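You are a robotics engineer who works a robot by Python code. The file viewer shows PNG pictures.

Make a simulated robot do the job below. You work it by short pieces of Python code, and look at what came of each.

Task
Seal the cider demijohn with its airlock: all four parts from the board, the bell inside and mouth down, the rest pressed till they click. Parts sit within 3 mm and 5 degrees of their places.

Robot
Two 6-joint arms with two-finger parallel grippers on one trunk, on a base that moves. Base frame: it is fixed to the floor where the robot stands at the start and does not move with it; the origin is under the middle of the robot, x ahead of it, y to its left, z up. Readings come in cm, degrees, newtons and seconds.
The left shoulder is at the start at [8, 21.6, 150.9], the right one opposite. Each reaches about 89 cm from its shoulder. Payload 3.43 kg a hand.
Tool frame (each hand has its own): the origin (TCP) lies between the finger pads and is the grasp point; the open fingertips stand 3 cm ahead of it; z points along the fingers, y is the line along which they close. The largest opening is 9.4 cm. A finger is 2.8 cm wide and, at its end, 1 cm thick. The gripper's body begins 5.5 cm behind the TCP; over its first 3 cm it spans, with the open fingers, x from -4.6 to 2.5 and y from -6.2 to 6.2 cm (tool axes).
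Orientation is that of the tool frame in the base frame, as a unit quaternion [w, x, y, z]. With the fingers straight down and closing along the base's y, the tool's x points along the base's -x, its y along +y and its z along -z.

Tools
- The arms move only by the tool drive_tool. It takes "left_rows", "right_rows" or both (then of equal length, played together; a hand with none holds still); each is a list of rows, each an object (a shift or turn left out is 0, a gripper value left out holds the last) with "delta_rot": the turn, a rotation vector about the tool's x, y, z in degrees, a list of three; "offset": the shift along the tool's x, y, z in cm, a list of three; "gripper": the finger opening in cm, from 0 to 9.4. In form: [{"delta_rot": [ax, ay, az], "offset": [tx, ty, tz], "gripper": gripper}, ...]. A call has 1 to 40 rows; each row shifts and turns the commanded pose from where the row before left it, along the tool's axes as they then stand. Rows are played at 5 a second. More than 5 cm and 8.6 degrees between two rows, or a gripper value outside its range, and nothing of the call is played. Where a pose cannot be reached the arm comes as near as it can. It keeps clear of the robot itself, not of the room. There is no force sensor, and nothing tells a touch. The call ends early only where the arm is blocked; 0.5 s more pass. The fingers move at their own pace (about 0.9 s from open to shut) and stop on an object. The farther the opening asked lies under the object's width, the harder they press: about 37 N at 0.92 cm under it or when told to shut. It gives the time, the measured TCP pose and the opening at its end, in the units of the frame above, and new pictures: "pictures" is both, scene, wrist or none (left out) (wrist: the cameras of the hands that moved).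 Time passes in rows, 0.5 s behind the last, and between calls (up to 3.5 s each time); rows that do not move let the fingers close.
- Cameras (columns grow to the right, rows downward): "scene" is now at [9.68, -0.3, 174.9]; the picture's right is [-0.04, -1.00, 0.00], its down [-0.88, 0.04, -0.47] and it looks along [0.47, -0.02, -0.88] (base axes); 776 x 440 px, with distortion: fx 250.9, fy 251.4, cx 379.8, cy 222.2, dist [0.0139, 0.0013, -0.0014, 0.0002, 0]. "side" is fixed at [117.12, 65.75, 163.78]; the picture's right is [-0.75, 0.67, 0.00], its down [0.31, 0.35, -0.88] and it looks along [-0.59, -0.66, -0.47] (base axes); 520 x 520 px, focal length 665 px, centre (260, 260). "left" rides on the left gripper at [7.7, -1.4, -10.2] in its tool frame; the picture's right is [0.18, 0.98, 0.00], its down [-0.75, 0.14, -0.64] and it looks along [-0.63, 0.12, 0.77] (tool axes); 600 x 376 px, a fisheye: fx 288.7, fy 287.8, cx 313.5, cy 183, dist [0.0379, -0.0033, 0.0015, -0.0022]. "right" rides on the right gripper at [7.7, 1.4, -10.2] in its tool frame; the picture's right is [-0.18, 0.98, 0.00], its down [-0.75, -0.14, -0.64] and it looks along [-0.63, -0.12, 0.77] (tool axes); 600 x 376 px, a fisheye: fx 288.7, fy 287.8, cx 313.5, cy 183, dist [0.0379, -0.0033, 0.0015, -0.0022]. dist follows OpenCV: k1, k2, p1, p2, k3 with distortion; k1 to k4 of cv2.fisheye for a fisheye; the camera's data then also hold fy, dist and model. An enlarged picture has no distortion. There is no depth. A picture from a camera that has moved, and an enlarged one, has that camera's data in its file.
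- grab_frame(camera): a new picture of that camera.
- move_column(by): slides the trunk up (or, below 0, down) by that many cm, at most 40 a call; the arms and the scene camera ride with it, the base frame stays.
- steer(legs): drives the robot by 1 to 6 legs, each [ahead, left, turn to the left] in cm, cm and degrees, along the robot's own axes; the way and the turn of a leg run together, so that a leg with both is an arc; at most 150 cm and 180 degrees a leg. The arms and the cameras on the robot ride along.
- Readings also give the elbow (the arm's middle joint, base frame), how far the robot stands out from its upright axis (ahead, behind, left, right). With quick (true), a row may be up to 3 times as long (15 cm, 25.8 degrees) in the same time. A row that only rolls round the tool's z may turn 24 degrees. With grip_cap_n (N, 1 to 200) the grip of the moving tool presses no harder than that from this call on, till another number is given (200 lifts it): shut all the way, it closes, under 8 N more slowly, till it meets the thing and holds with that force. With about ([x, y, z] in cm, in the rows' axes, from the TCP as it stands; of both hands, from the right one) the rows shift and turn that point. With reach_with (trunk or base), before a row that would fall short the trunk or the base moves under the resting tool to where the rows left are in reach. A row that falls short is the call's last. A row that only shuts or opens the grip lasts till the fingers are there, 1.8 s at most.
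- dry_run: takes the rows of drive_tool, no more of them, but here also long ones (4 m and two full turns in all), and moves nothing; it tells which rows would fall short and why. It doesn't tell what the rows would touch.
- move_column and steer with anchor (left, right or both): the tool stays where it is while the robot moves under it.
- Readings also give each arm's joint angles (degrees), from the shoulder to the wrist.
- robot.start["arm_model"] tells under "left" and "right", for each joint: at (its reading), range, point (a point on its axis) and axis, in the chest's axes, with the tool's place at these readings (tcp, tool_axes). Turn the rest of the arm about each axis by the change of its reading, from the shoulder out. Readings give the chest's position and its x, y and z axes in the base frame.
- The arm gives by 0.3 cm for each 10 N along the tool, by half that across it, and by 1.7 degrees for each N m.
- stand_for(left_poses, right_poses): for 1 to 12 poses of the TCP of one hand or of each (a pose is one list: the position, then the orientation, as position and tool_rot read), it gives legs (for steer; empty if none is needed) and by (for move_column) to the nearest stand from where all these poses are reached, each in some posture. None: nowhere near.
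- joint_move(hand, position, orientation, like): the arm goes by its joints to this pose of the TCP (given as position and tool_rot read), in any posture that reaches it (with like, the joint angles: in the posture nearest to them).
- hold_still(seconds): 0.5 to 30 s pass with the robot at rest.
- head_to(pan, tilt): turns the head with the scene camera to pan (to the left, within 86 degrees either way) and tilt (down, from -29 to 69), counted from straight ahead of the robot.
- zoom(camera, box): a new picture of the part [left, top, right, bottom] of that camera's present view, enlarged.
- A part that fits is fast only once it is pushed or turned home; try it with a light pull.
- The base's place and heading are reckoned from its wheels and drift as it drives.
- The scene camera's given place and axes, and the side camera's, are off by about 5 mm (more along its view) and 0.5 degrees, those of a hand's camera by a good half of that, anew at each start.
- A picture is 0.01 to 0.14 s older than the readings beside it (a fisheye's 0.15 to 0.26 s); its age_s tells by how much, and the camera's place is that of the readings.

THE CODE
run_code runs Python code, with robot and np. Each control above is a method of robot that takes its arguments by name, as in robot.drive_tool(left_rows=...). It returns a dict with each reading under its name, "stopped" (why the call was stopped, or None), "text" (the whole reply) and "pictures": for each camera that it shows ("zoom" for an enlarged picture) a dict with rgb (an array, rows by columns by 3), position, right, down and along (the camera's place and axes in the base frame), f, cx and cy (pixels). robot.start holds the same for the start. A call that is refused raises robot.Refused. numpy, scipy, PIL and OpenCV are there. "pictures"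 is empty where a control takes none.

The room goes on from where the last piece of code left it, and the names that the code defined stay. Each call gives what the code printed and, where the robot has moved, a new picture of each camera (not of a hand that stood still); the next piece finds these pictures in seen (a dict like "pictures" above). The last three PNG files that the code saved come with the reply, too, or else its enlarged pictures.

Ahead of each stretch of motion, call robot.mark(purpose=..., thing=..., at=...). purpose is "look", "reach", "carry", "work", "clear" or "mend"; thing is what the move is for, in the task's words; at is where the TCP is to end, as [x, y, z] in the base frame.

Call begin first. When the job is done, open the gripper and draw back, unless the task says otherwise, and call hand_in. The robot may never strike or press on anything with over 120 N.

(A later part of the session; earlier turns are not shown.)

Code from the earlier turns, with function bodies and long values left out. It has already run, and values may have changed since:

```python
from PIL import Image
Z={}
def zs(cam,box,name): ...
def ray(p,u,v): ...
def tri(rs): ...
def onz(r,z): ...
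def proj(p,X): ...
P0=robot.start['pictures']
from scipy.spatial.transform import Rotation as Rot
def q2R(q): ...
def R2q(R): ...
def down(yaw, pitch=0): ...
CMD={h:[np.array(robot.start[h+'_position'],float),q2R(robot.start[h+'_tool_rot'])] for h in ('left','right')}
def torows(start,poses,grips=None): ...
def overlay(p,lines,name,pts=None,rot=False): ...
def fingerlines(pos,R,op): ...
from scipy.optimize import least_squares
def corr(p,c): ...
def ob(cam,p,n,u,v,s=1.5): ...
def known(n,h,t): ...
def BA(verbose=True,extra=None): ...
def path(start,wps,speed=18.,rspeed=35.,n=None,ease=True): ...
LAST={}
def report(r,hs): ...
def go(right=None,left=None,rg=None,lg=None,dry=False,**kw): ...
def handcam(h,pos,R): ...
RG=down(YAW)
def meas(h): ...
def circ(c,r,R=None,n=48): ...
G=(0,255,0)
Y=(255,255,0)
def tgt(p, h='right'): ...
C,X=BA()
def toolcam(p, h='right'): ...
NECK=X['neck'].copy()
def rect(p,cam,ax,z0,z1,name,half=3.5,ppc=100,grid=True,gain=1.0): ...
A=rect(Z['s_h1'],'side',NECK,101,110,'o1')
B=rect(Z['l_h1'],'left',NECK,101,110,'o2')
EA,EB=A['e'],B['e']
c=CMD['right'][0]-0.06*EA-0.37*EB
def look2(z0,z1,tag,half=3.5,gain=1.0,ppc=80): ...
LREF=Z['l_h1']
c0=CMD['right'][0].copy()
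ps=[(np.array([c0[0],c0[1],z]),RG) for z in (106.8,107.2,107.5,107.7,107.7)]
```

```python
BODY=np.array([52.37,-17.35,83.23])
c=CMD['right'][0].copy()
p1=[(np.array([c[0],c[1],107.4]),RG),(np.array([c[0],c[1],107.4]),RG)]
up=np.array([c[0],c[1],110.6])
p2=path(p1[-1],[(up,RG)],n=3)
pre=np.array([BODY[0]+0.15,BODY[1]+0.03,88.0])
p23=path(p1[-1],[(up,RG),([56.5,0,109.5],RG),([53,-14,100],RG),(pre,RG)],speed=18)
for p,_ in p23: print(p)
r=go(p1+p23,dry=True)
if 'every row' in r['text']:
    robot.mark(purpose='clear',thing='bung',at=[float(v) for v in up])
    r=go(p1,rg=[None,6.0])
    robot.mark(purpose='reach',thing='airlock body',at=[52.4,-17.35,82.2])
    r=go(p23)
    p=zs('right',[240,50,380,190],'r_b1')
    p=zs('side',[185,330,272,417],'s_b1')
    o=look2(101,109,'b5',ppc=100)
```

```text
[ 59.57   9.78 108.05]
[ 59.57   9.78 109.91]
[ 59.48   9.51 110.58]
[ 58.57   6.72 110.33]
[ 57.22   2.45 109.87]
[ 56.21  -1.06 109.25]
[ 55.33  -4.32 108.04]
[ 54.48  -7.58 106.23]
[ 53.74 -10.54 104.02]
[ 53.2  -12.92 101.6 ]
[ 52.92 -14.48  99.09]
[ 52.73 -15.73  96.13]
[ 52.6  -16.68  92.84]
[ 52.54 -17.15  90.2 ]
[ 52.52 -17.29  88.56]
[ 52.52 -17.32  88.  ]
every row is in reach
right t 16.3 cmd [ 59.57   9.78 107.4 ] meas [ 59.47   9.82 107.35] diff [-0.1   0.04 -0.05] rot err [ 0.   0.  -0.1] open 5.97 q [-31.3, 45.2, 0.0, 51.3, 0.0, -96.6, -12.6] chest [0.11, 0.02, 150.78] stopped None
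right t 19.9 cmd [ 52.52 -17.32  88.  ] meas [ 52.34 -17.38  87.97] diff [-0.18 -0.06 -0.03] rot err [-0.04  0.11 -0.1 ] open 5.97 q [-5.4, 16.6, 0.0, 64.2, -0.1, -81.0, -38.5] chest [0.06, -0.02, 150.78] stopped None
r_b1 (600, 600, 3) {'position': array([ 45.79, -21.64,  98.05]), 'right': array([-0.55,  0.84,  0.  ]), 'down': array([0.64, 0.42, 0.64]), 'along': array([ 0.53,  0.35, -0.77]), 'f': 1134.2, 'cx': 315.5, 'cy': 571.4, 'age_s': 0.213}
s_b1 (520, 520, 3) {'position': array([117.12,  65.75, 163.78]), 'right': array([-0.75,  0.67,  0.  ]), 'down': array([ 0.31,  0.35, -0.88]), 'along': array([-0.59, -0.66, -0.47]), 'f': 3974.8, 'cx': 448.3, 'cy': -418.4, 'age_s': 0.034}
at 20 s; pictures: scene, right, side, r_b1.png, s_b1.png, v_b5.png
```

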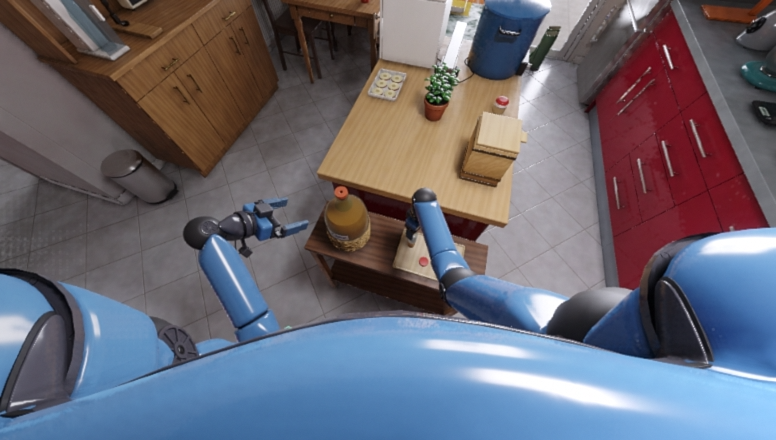

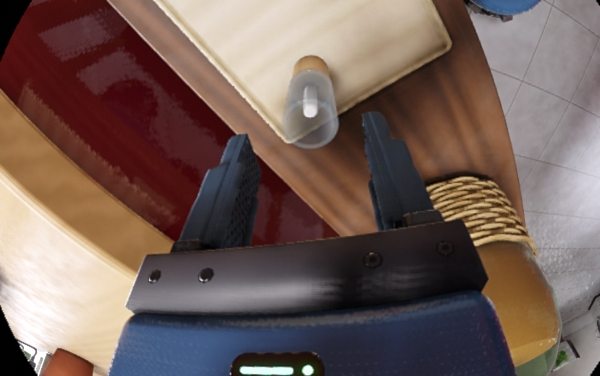

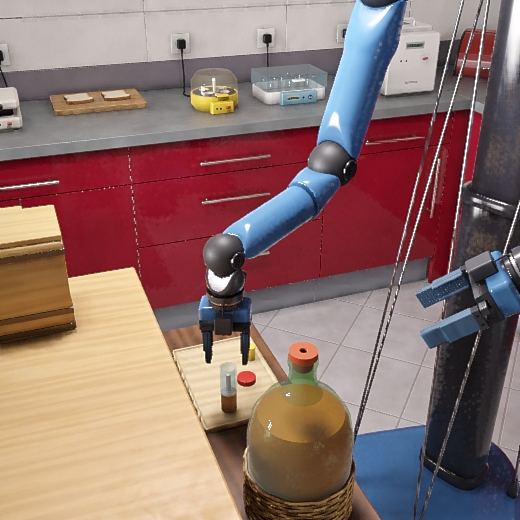

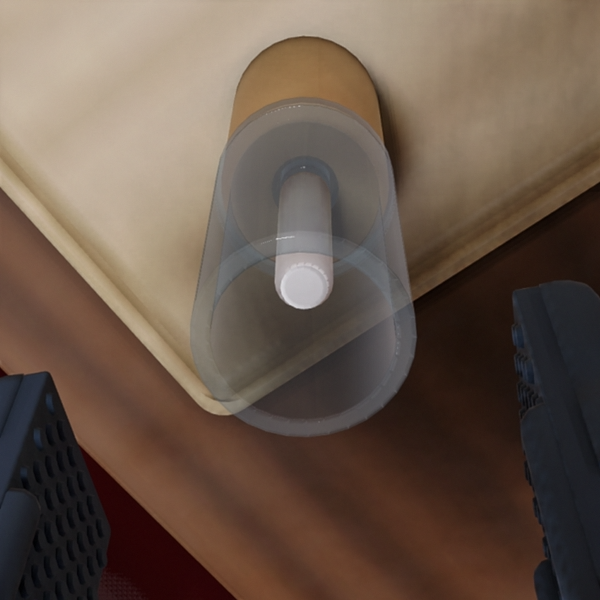

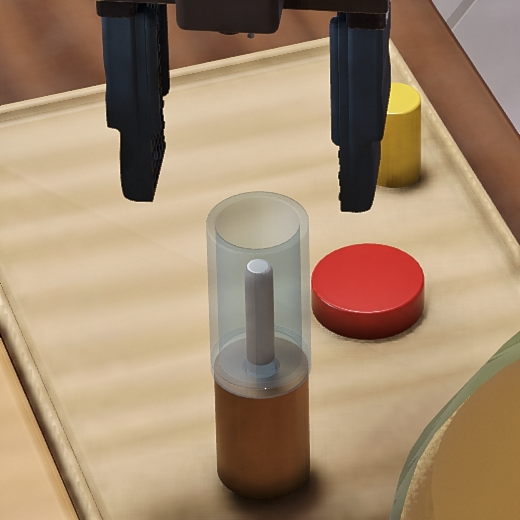

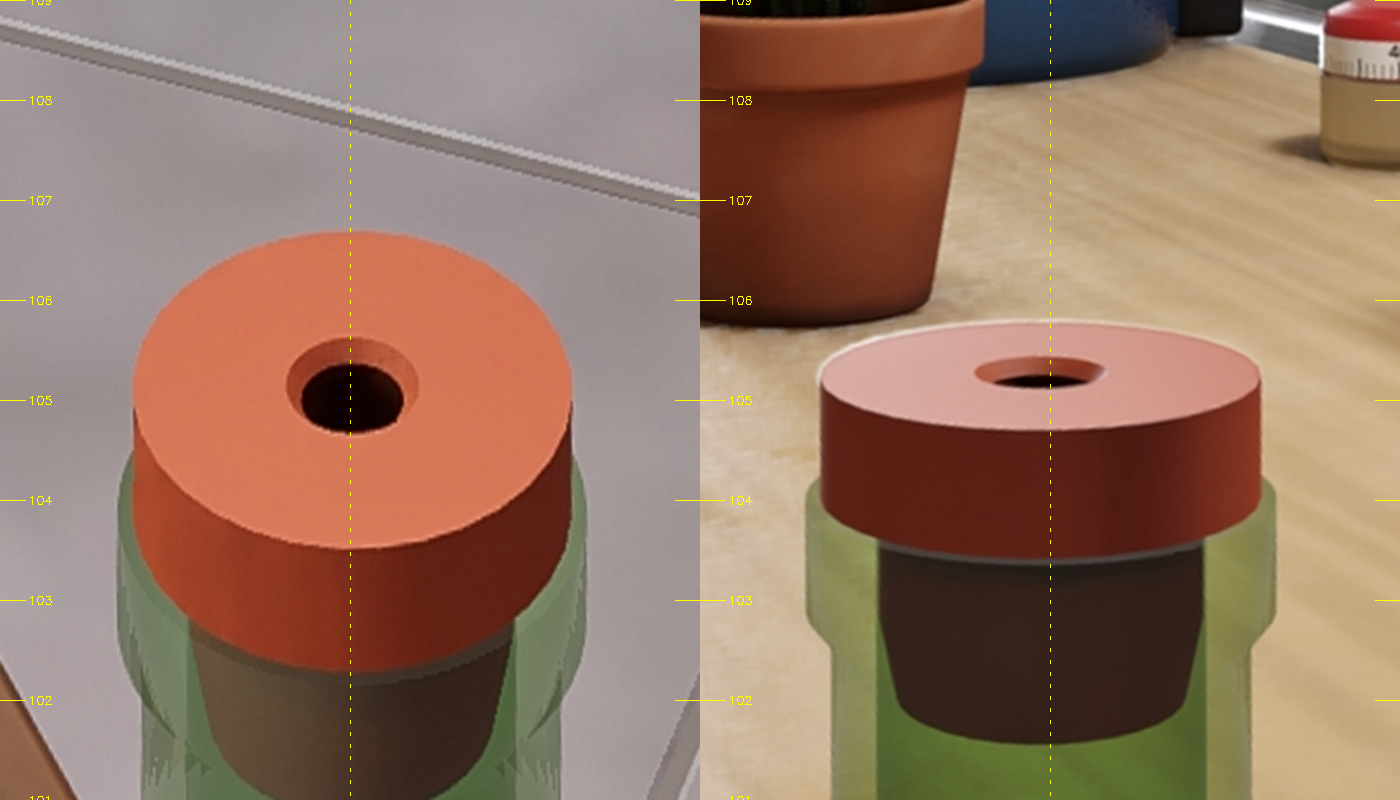

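```python
MR=np.array([[-0.18,0.98,0.0],[-0.75,-0.14,-0.64],[-0.63,-0.12,0.77]]).T
U,_,Vt=np.linalg.svd(np.stack([q2R(robot.start['right_tool_rot']).inv().apply(np.array(P0['right'][k])) for k in ('right','down','along')],1));MR=U@Vt
def tcam(p,c=None):
    q=dict(p);q['position']=np.array([7.8,1.55,-10.1]);q['right'],q['down'],q['along']=MR.T
    return corr(q,CT if c is None else c)
TOBS=[(Z['r_h1'],[0.28,0,1.97],274,344,2),(Z['r_f'],[0,5.2,3],430,221,4),(Z['r_f'],[0,-5.2,3],140,269,4)]
def f(c):
    r=[c/np.array([.25,.25,.25,.25,.25,.25])]
    for p,x,u,v,s in TOBS: r.append((proj(tcam(p,c),x)[0]-[u,v])/s)
    # rim of the held bung
    for u,v in [(133,325),(274,452),(272,215),(200,237),(380,397)]:
        o,d=ray(tcam(Z['r_h1'],c),u,v);x=o+d*(1.97-o[2])/d[2]
        r.append([(np.hypot(x[0]-.28,x[1])-2.2)/0.03])
    return np.concatenate(r)
s=least_squares(f,np.zeros(6));CT=s.x;print(CT,s.fun[6:])
tc=tcam(Z['r_b1'])
zt=LAST['right_position'][2]-83.23
def ontool(tc,u,v,z):
    o,d=ray(tc,u,v);return o+d*(z-o[2])/d[2]
print(zt,ontool(tc,303,286,zt+1.84),ontool(tc,303,336,zt))
b=ontool(tc,303,286,zt+1.84)
overlay(tc,[(circ([b[0],b[1],zt],1.7),G),(circ([b[0],b[1],zt],1.4),G),(circ([b[0],b[1],zt+6],1.7),Y)]+fingerlines(np.zeros(3),Rot.identity(),5.97),'o1')
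A=rect(Z['s_b1'],'side',BODY,72,88,'o2',half=5,ppc=60)
```

```text
[ 0.2  -0.11 -0.88  0.    0.15  0.11] [-1.51  0.16 -2.99  0.79  1.46 -0.13 -0.43  1.06  0.56 -2.46 -4.02]
4.739999999999995 [0.21 0.17 6.58] [0.28 0.19 4.74]
at 20 s; pictures: o1.png, o2.png
```

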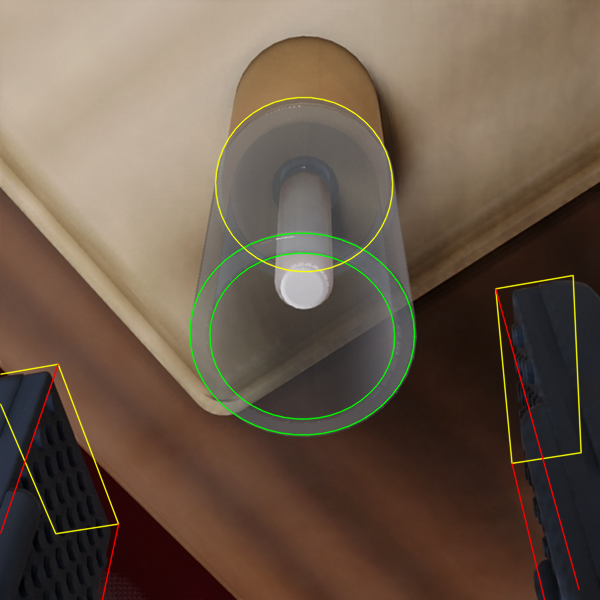

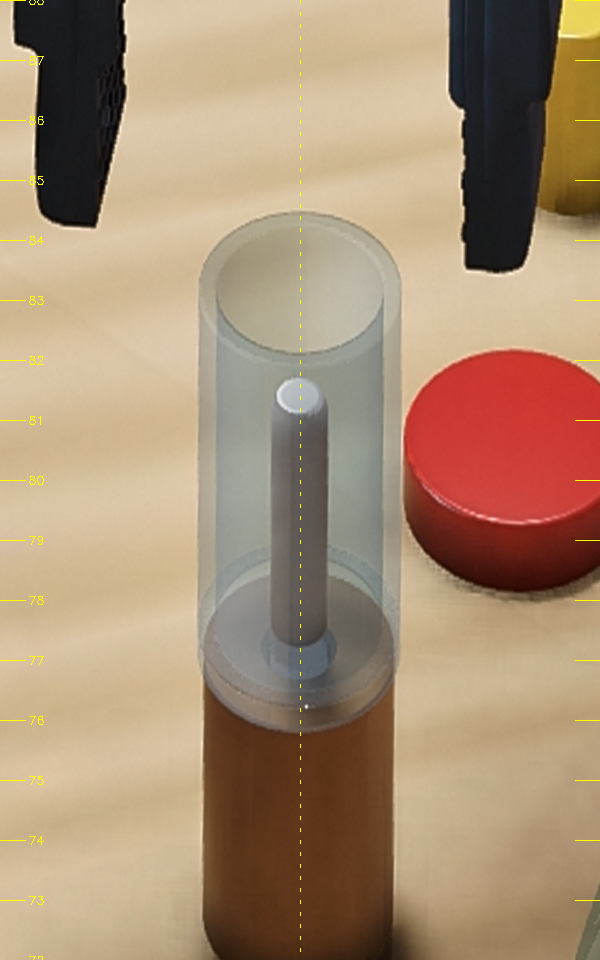

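```python
t=CMD['right'][0]+RG.apply([0.22,0.17,5.7])
ps=path(CMD['right'],[(t,RG)],speed=8)
g=[5.5,5.0,4.8]+[None]*(len(ps)-3)
r=go(ps+[ps[-1]],rg=g+[0.0])
p=zs('right',[230,70,400,240],'r_b2')
p=zs('side',[185,330,272,417],'s_b2')
```

```text
right t 22.1 cmd [ 52.24 -17.35  82.3 ] meas [ 52.02 -17.32  82.19] diff [-0.22  0.03 -0.11] rot err [-0.15  0.06 -0.1 ] open 3.29 q [-5.5, 20.8, 0.0, 46.6, -0.1, -67.6, -38.4] chest [0.04, -0.07, 150.73] stopped None
r_b2 (600, 600, 3) {'position': array([ 45.4 , -21.78,  92.42]), 'right': array([-0.55,  0.84, -0.  ]), 'down': array([0.64, 0.42, 0.64]), 'along': array([ 0.53,  0.35, -0.77]), 'f': 945.8, 'cx': 294.3, 'cy': 402.7, 'age_s': 0.216}
s_b2 (520, 520, 3) {'position': array([117.12,  65.75, 163.78]), 'right': array([-0.75,  0.67,  0.  ]), 'down': array([ 0.31,  0.35, -0.88]), 'along': array([-0.59, -0.66, -0.47]), 'f': 3974.8, 'cx': 448.3, 'cy': -418.4, 'age_s': 0.037}
at 22 s; pictures: scene, right, side, r_b2.png, s_b2.png
```

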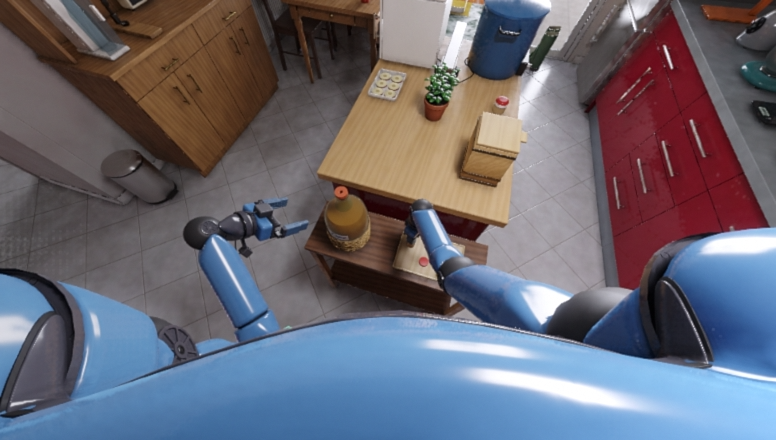

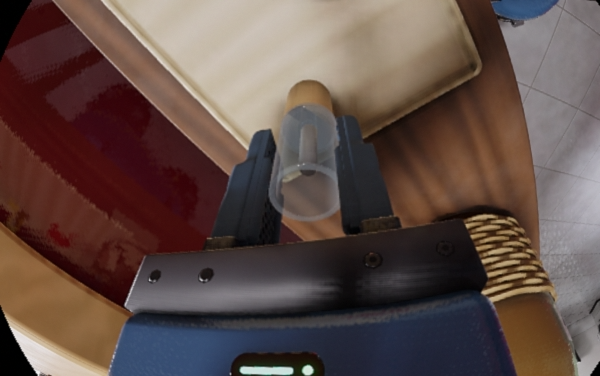

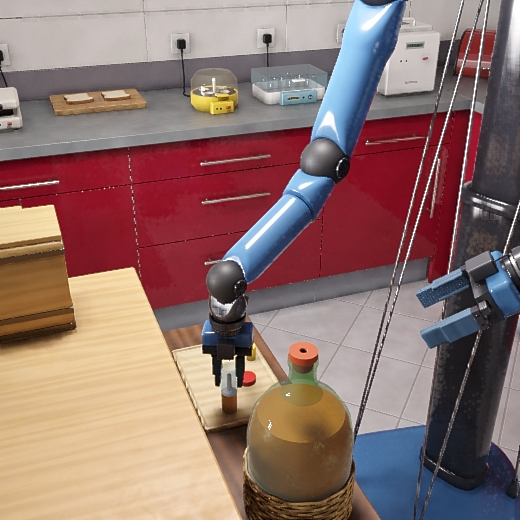

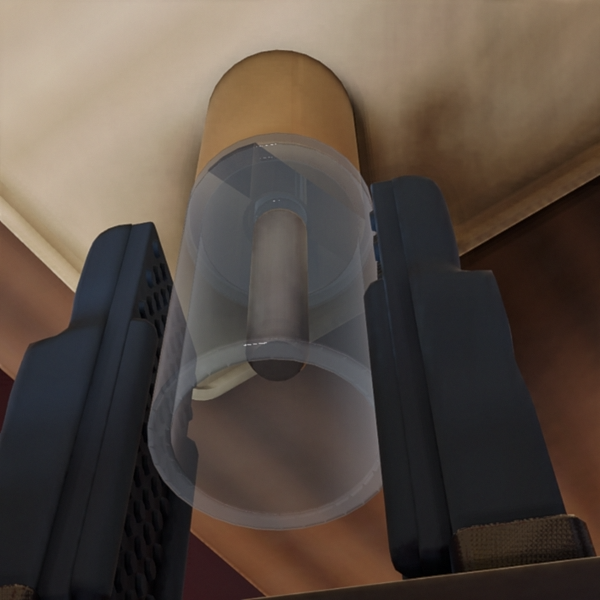

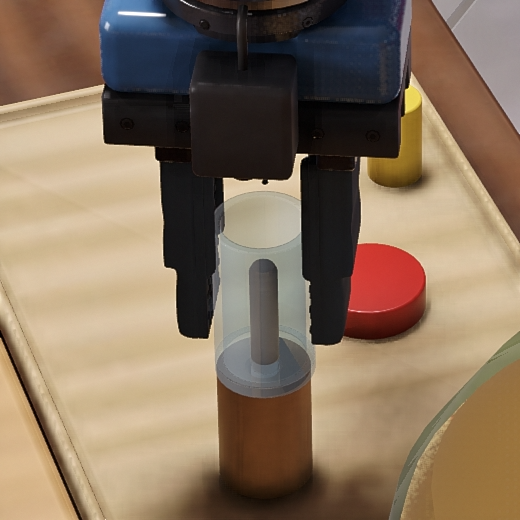

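```python
robot.mark(purpose='carry',thing='airlock body',at=[59.2,9.55,110.2])
ps=path(CMD['right'],[(CMD['right'][0]+[0,0,6.5],RG)],speed=7)
r=go(ps)
p=zs('side',[185,325,272,412],'s_b3')
A=rect(p,'side',BODY,75,91,'o2',half=5,ppc=60)
```

```text
right t 23.7 cmd [ 52.24 -17.35  88.8 ] meas [ 52.17 -17.35  88.8 ] diff [-0.07  0.    0.  ] rot err [-0.04  0.11 -0.1 ] open 3.29 q [-5.6, 15.8, 0.0, 66.8, -0.1, -82.9, -38.4] chest [0.04, -0.08, 150.73] stopped None
s_b3 (520, 520, 3) {'position': array([117.12,  65.75, 163.78]), 'right': array([-0.75,  0.67,  0.  ]), 'down': array([ 0.31,  0.35, -0.88]), 'along': array([-0.59, -0.66, -0.47]), 'f': 3974.8, 'cx': 448.3, 'cy': -388.5, 'age_s': 0.022}
at 24 s; pictures: scene, right, side, s_b3.png, o2.png
```

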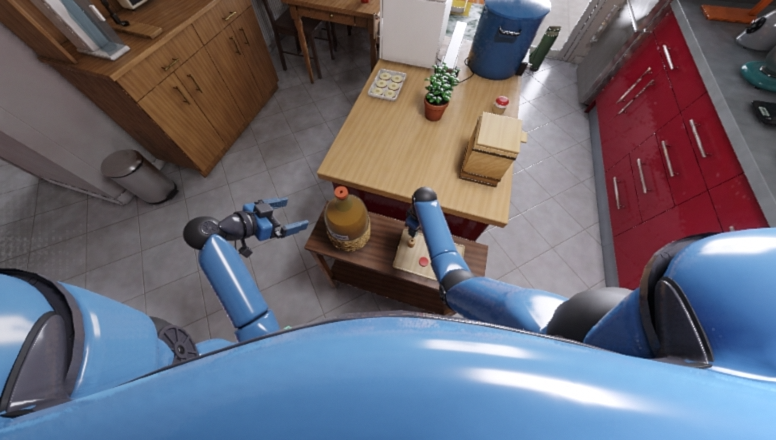

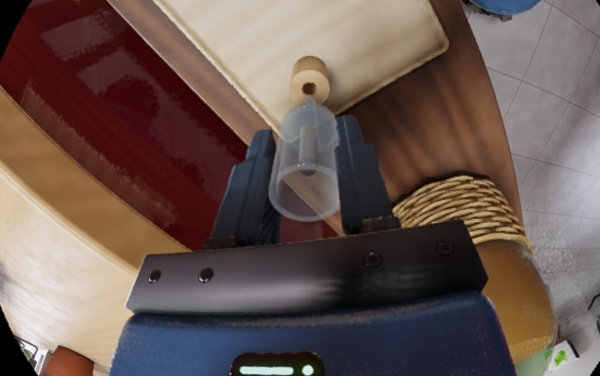

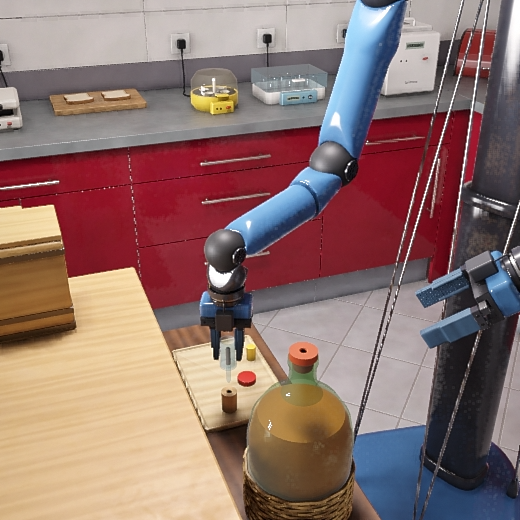

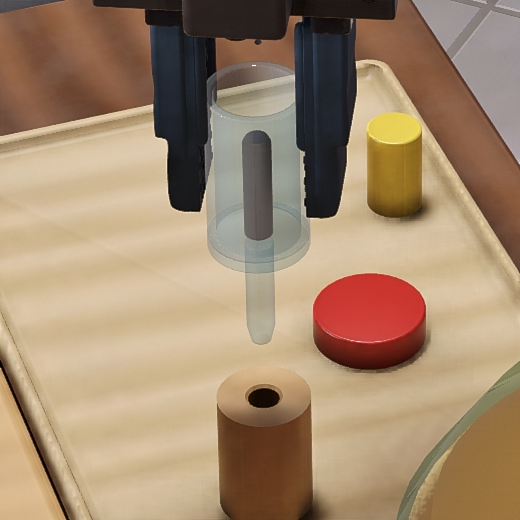

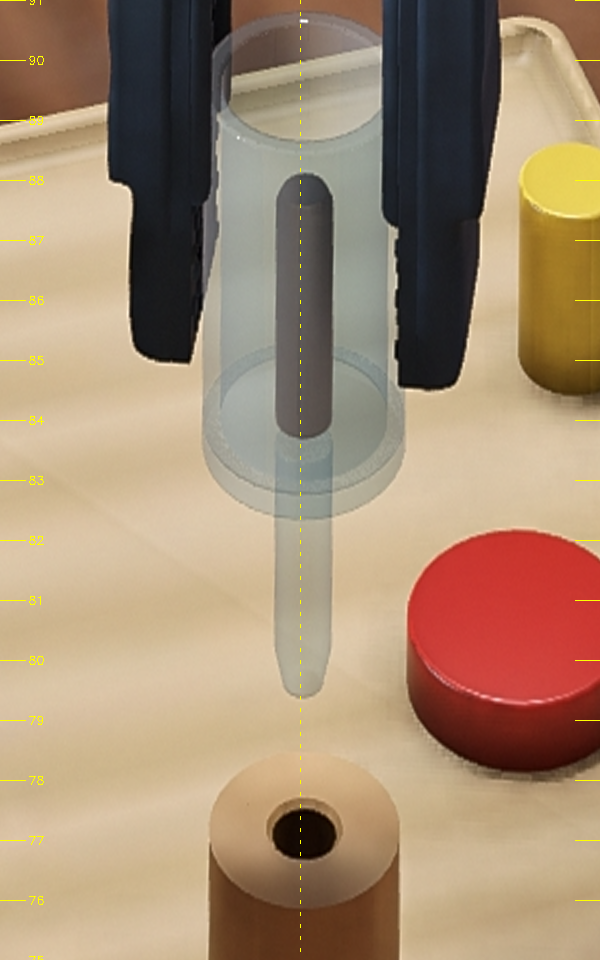

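```python
AX=np.array([59.36,9.58])
hov=np.array([*AX,115.2])
ps=path(CMD['right'],[([54,-14,102],RG),([59.3,-1.5,113],RG),([59.4,5.5,115.2],RG),(hov,RG)],speed=18)
for p,_ in ps: print(p)
r=go(ps,dry=True)
if 'every row' in r['text']:
    r=go(ps)
    o=look2(103,114,'s1',half=3,ppc=100)
```

```text
[ 52.27 -17.33  89.34]
[ 52.37 -17.2   90.92]
[ 52.6  -16.81  93.48]
[ 53.01 -16.01  96.74]
[ 53.54 -14.93  99.83]
[ 54.15 -13.71 102.57]
[ 55.17 -11.98 105.14]
[ 56.51  -9.67 107.56]
[ 57.86  -6.98 109.75]
[ 58.9   -4.1  111.64]
[ 59.31  -1.2  113.14]
[ 59.37   1.96 114.49]
[ 59.4    5.22 115.19]
[ 59.39   7.62 115.2 ]
[ 59.37   9.09 115.2 ]
[ 59.36   9.58 115.2 ]
every row is in reach
right t 27.4 cmd [ 59.36   9.58 115.2 ] meas [ 59.22   9.76 115.1 ] diff [-0.14  0.18 -0.1 ] rot err [-0.15  0.06 -0.1 ] open 3.29 q [-31.3, 46.4, 0.0, 63.0, 0.0, -109.6, -12.6] chest [0.07, -0.05, 150.73] stopped None
at 27 s; pictures: scene, right, side, v_s1.png
```

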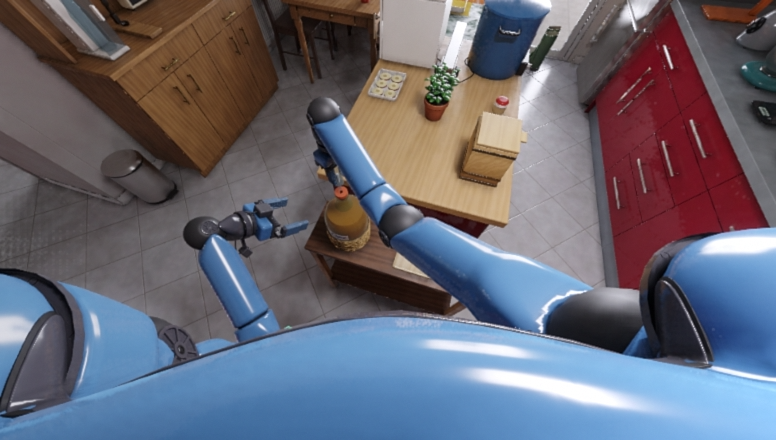

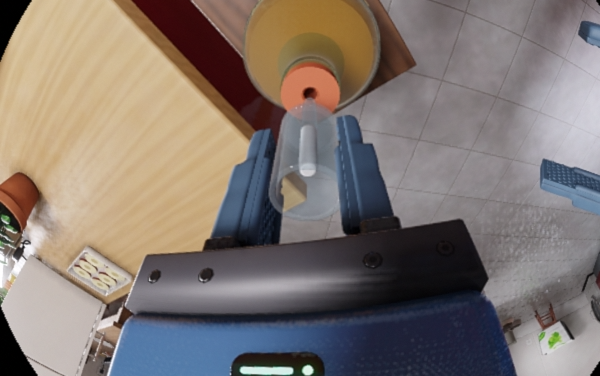

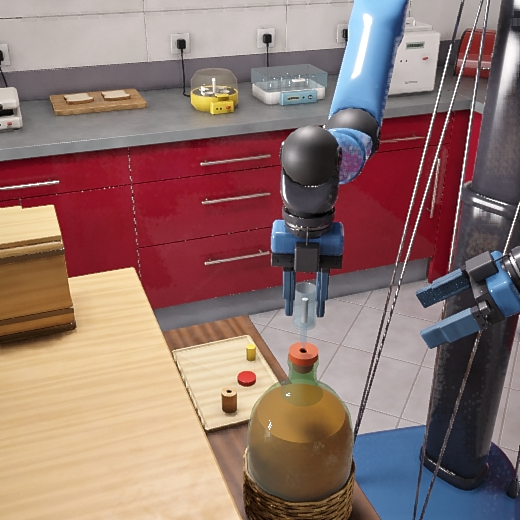

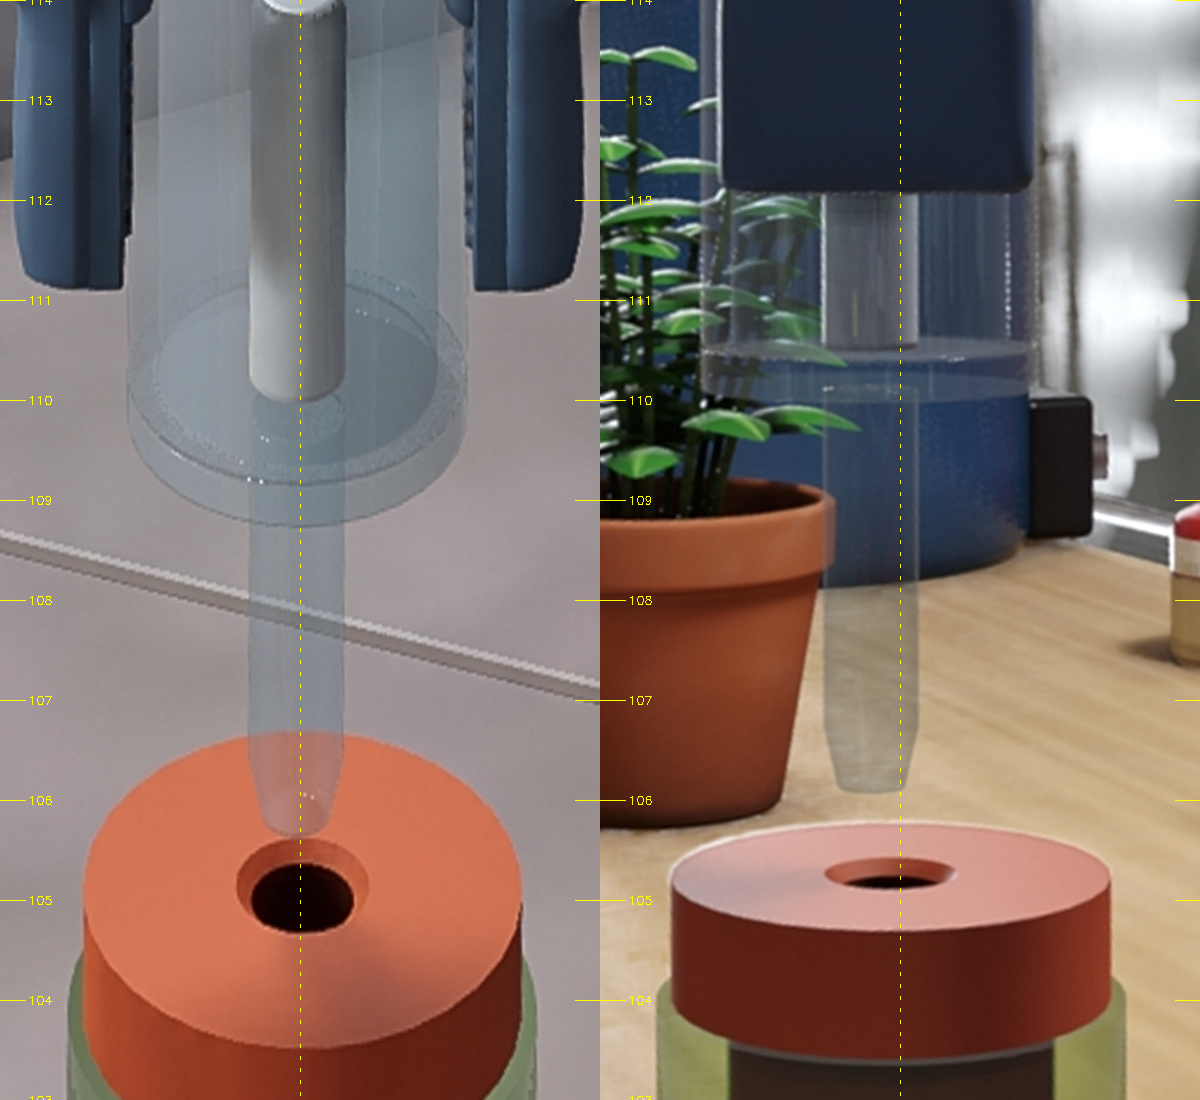

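```python
c=CMD['right'][0]+0.07*EA+0.195*EB
ps=[(c+[0,0,-dz],RG) for dz in (0.15,0.5,0.9,1.4,2.0,2.7,3.4,4.0,4.4,4.65)]
r=go(ps)
o=look2(100,112,'s2',half=3,ppc=90)
```

```text
right t 29.6 cmd [ 59.17   9.49 110.55] meas [ 59.07   9.53 110.46] diff [-0.1   0.04 -0.09] rot err [-0.09  0.21 -0.06] open 3.29 q [-31.3, 44.4, 0.0, 58.4, 0.1, -103.0, -12.7] chest [0.07, -0.04, 150.73] stopped None
at 30 s; pictures: scene, right, side, v_s2.png
```

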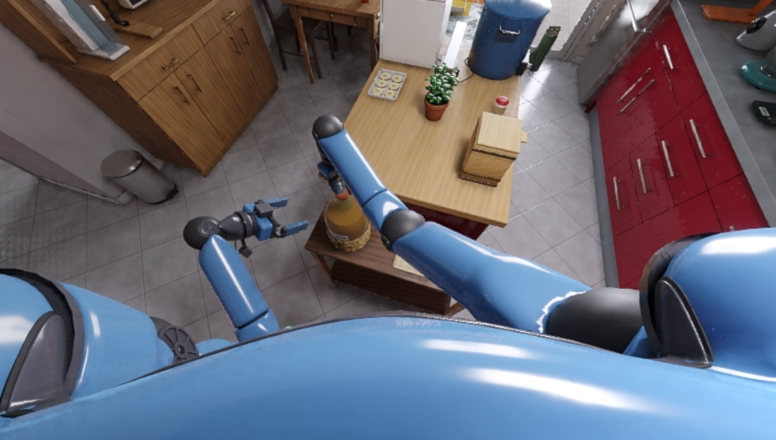

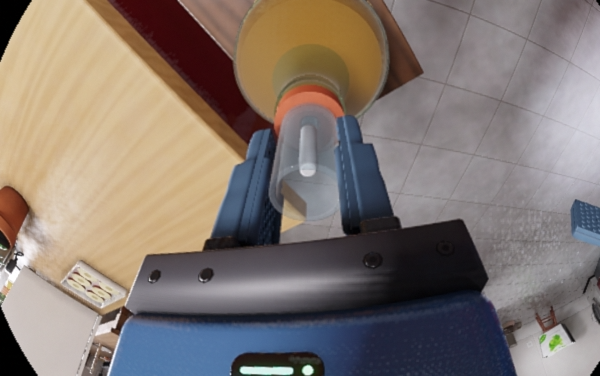

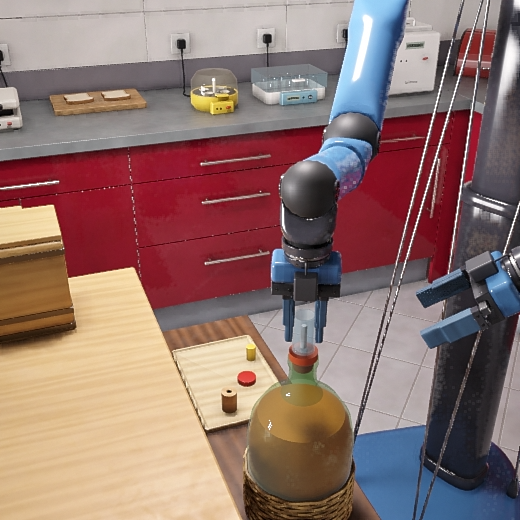

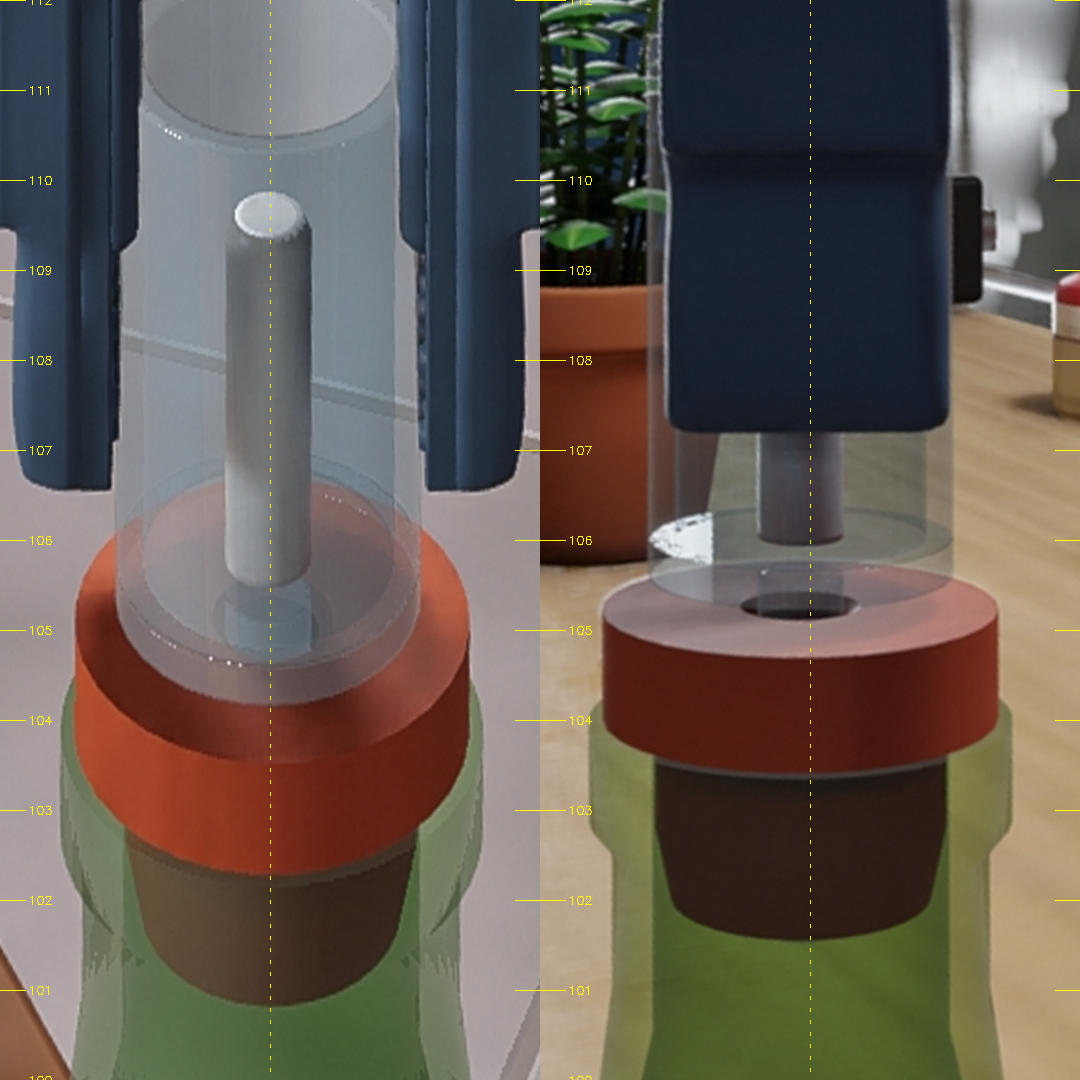

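```python
robot.mark(purpose='work',thing='airlock body',at=[59.1,9.53,110.2])
c0=CMD['right'][0].copy()+0.03*EA
ps=[(c0+[0,0,-dz],RG) for dz in (0.3,0.6,0.9,1.2,1.2)]
r=go(ps)
o=look2(100,112,'s3',half=3,ppc=90)
```

```text
right t 30.7 cmd [ 59.15   9.52 109.35] meas [ 58.9    9.54 110.15] diff [-0.25  0.02  0.8 ] rot err [ 0.06  0.15 -0.21] open 3.29 q [-31.3, 44.8, 0.0, 57.0, 0.0, -102.0, -12.6] chest [-0.18, -0.14, 150.92] stopped None
at 31 s; pictures: scene, side, v_s3.png
```

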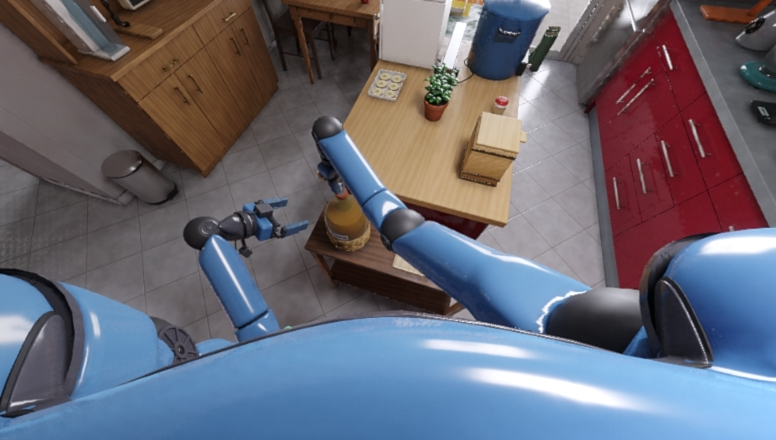

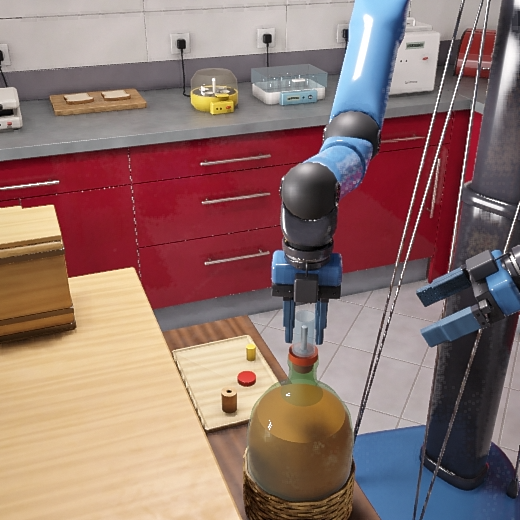

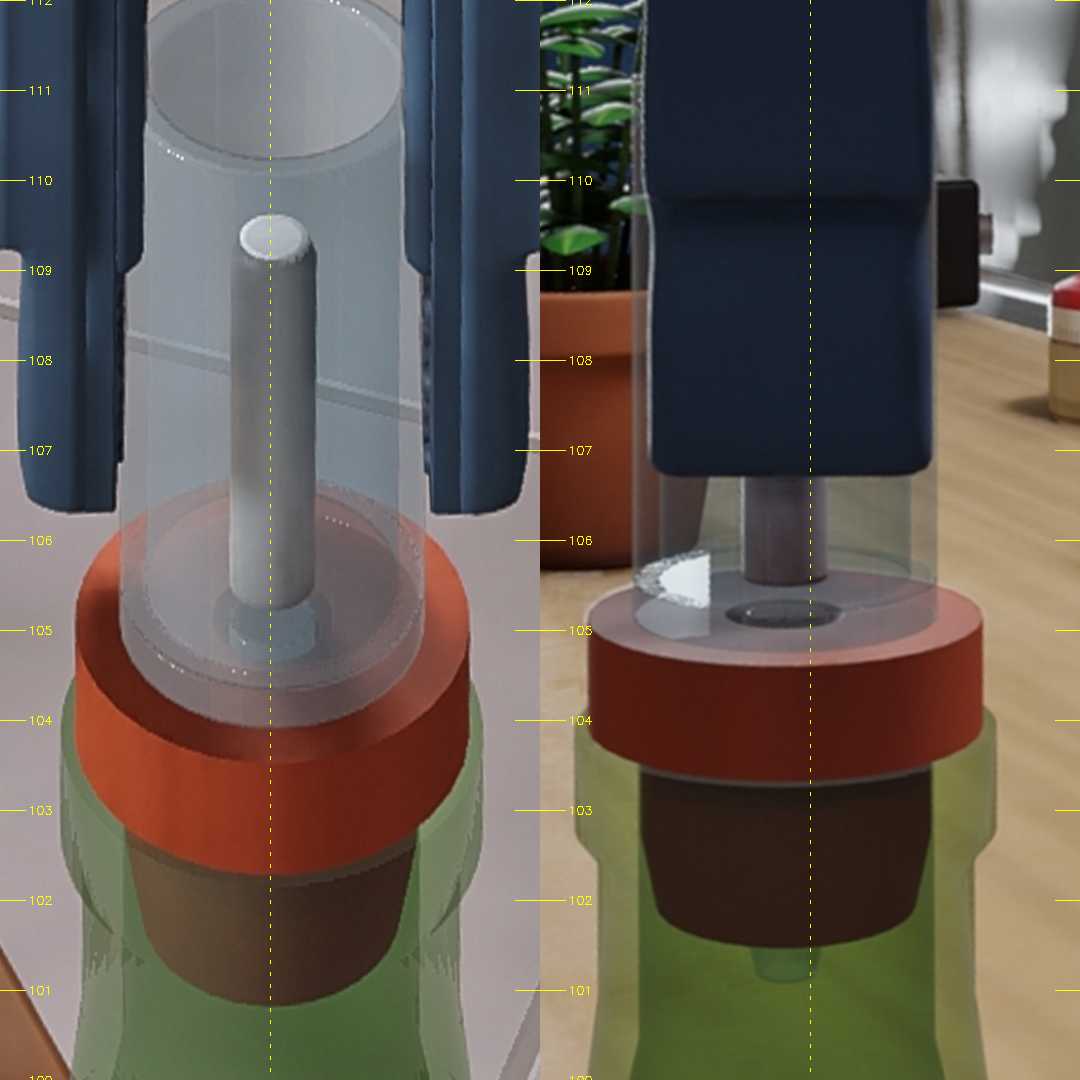

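```python
ps=[(np.array([c0[0],c0[1],z]),RG) for z in (109.8,110.2,110.45,110.62,110.62)]
r=go(ps)
o=look2(100,112,'s4',half=3,ppc=90)
```

```text
right t 31.8 cmd [ 59.15   9.52 110.62] meas [ 58.92   9.54 110.15] diff [-0.23  0.02 -0.47] rot err [-0.17  0.43 -0.06] open 3.29 q [-31.4, 44.2, 0.0, 58.4, 0.0, -102.9, -12.6] chest [0.18, 0.05, 150.89] stopped None
at 32 s; pictures: scene, side, v_s4.png
```

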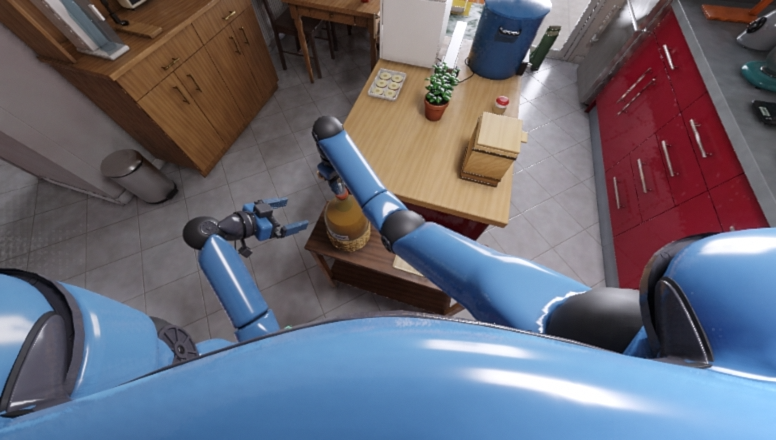

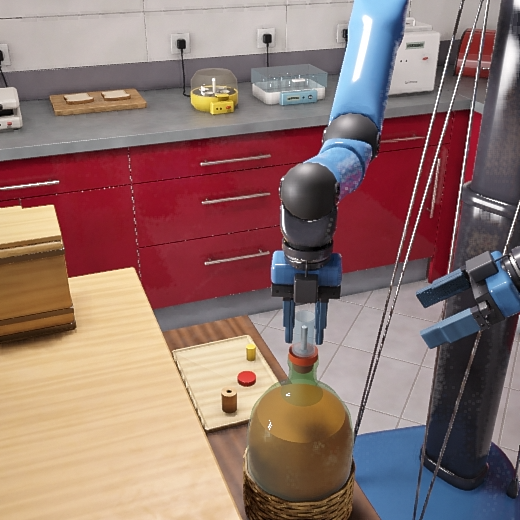

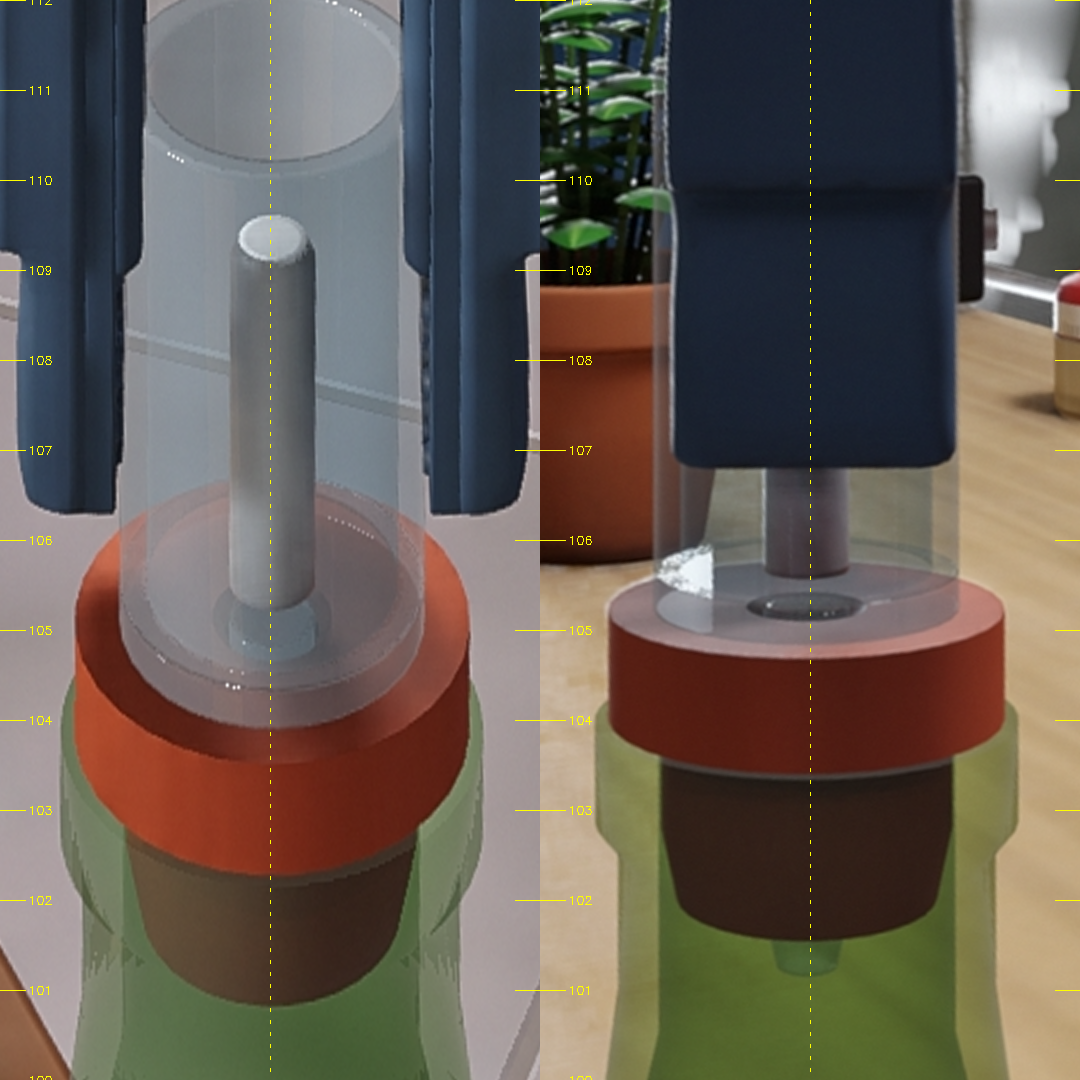

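```python
BELL=np.array([38.07,-27.04,76.17])
c=CMD['right'][0].copy()
p1=[(np.array([c[0],c[1],110.3]),RG)]*2
up=np.array([c[0],c[1],115.4])
p1b=path(p1[-1],[(up,RG)],n=4)
pre=np.array([BELL[0]+0.15,BELL[1],81.5])
p23=path(p1b[-1],[([58.9,1.5,114],RG),([49,-14.5,100],RG),([39.6,-25.8,87],RG),(pre,RG)],speed=19)
for p,_ in p23: print(p)
r=go(p1+p1b+p23,dry=True)
if 'every row' in r['text']:
    robot.mark(purpose='clear',thing='airlock body',at=[float(v) for v in up])
    r=go(p1+p1b,rg=[None,5.2]+[None]*4)
    robot.mark(purpose='reach',thing='bell',at=[38.1,-27.05,78.2])
    r=go(p23,rg=[None]*8+[4.8,4.4,4.0]+[None]*(len(p23)-11))
    p=zs('right',[240,50,380,190],'r_l1')
    p=zs('side',[207,300,294,387],'s_l1')
    o=look2(102,114,'s5',half=3,ppc=90)
```

```text
[ 59.15   9.07 115.37]
[ 59.14   7.76 115.25]
[ 59.09   5.61 114.94]
[ 58.97   2.8  114.35]
[ 58.67  -0.2  113.37]
[ 57.72  -2.97 111.75]
[ 56.25  -5.55 109.65]
[ 54.43  -7.98 107.21]
[ 52.45 -10.31 104.62]
[ 50.5  -12.59 102.04]
[ 48.74 -14.86  99.64]
[ 46.92 -17.26  97.39]
[ 44.97 -19.72  95.14]
[ 43.03 -22.04  92.82]
[ 41.27 -24.05  90.34]
[ 39.87 -25.54  87.67]
[ 39.03 -26.34  85.19]
[ 38.55 -26.78  83.18]
[ 38.3  -26.98  81.92]
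[ 38.22 -27.04  81.5 ]
every row is in reach
right t 34.0 cmd [ 59.15   9.52 115.4 ] meas [ 59.01   9.61 115.25] diff [-0.14  0.09 -0.15] rot err [-0.17 -0.19 -0.06] open 5.2 q [-31.5, 45.9, 0.0, 64.3, -0.3, -110.1, -12.5] chest [-0.06, 0.02, 150.94] stopped None
right t 38.4 cmd [ 38.22 -27.04  81.5 ] meas [ 37.95 -27.07  81.51] diff [-0.27 -0.03  0.01] rot err [0.17 0.19 0.05] open 4.0 q [10.3, -4.1, 0.0, 78.0, 0.2, -74.1, -54.3] chest [-0.06, -0.0, 150.94] stopped None
r_l1 (600, 600, 3) {'position': array([ 31.46, -31.33,  91.68]), 'right': array([-0.55,  0.83,  0.01]), 'down': array([0.64, 0.42, 0.64]), 'along': array([ 0.53,  0.36, -0.77]), 'f': 1134.2, 'cx': 315.5, 'cy': 571.4, 'age_s': 0.236}
s_l1 (520, 520, 3) {'position': array([117.12,  65.75, 163.78]), 'right': array([-0.75,  0.67,  0.  ]), 'down': array([ 0.31,  0.35, -0.88]), 'along': array([-0.59, -0.66, -0.47]), 'f': 3974.8, 'cx': 316.8, 'cy': -239.1, 'age_s': 0.024}
at 38 s; pictures: scene, right, side, r_l1.png, s_l1.png, v_s5.png
```

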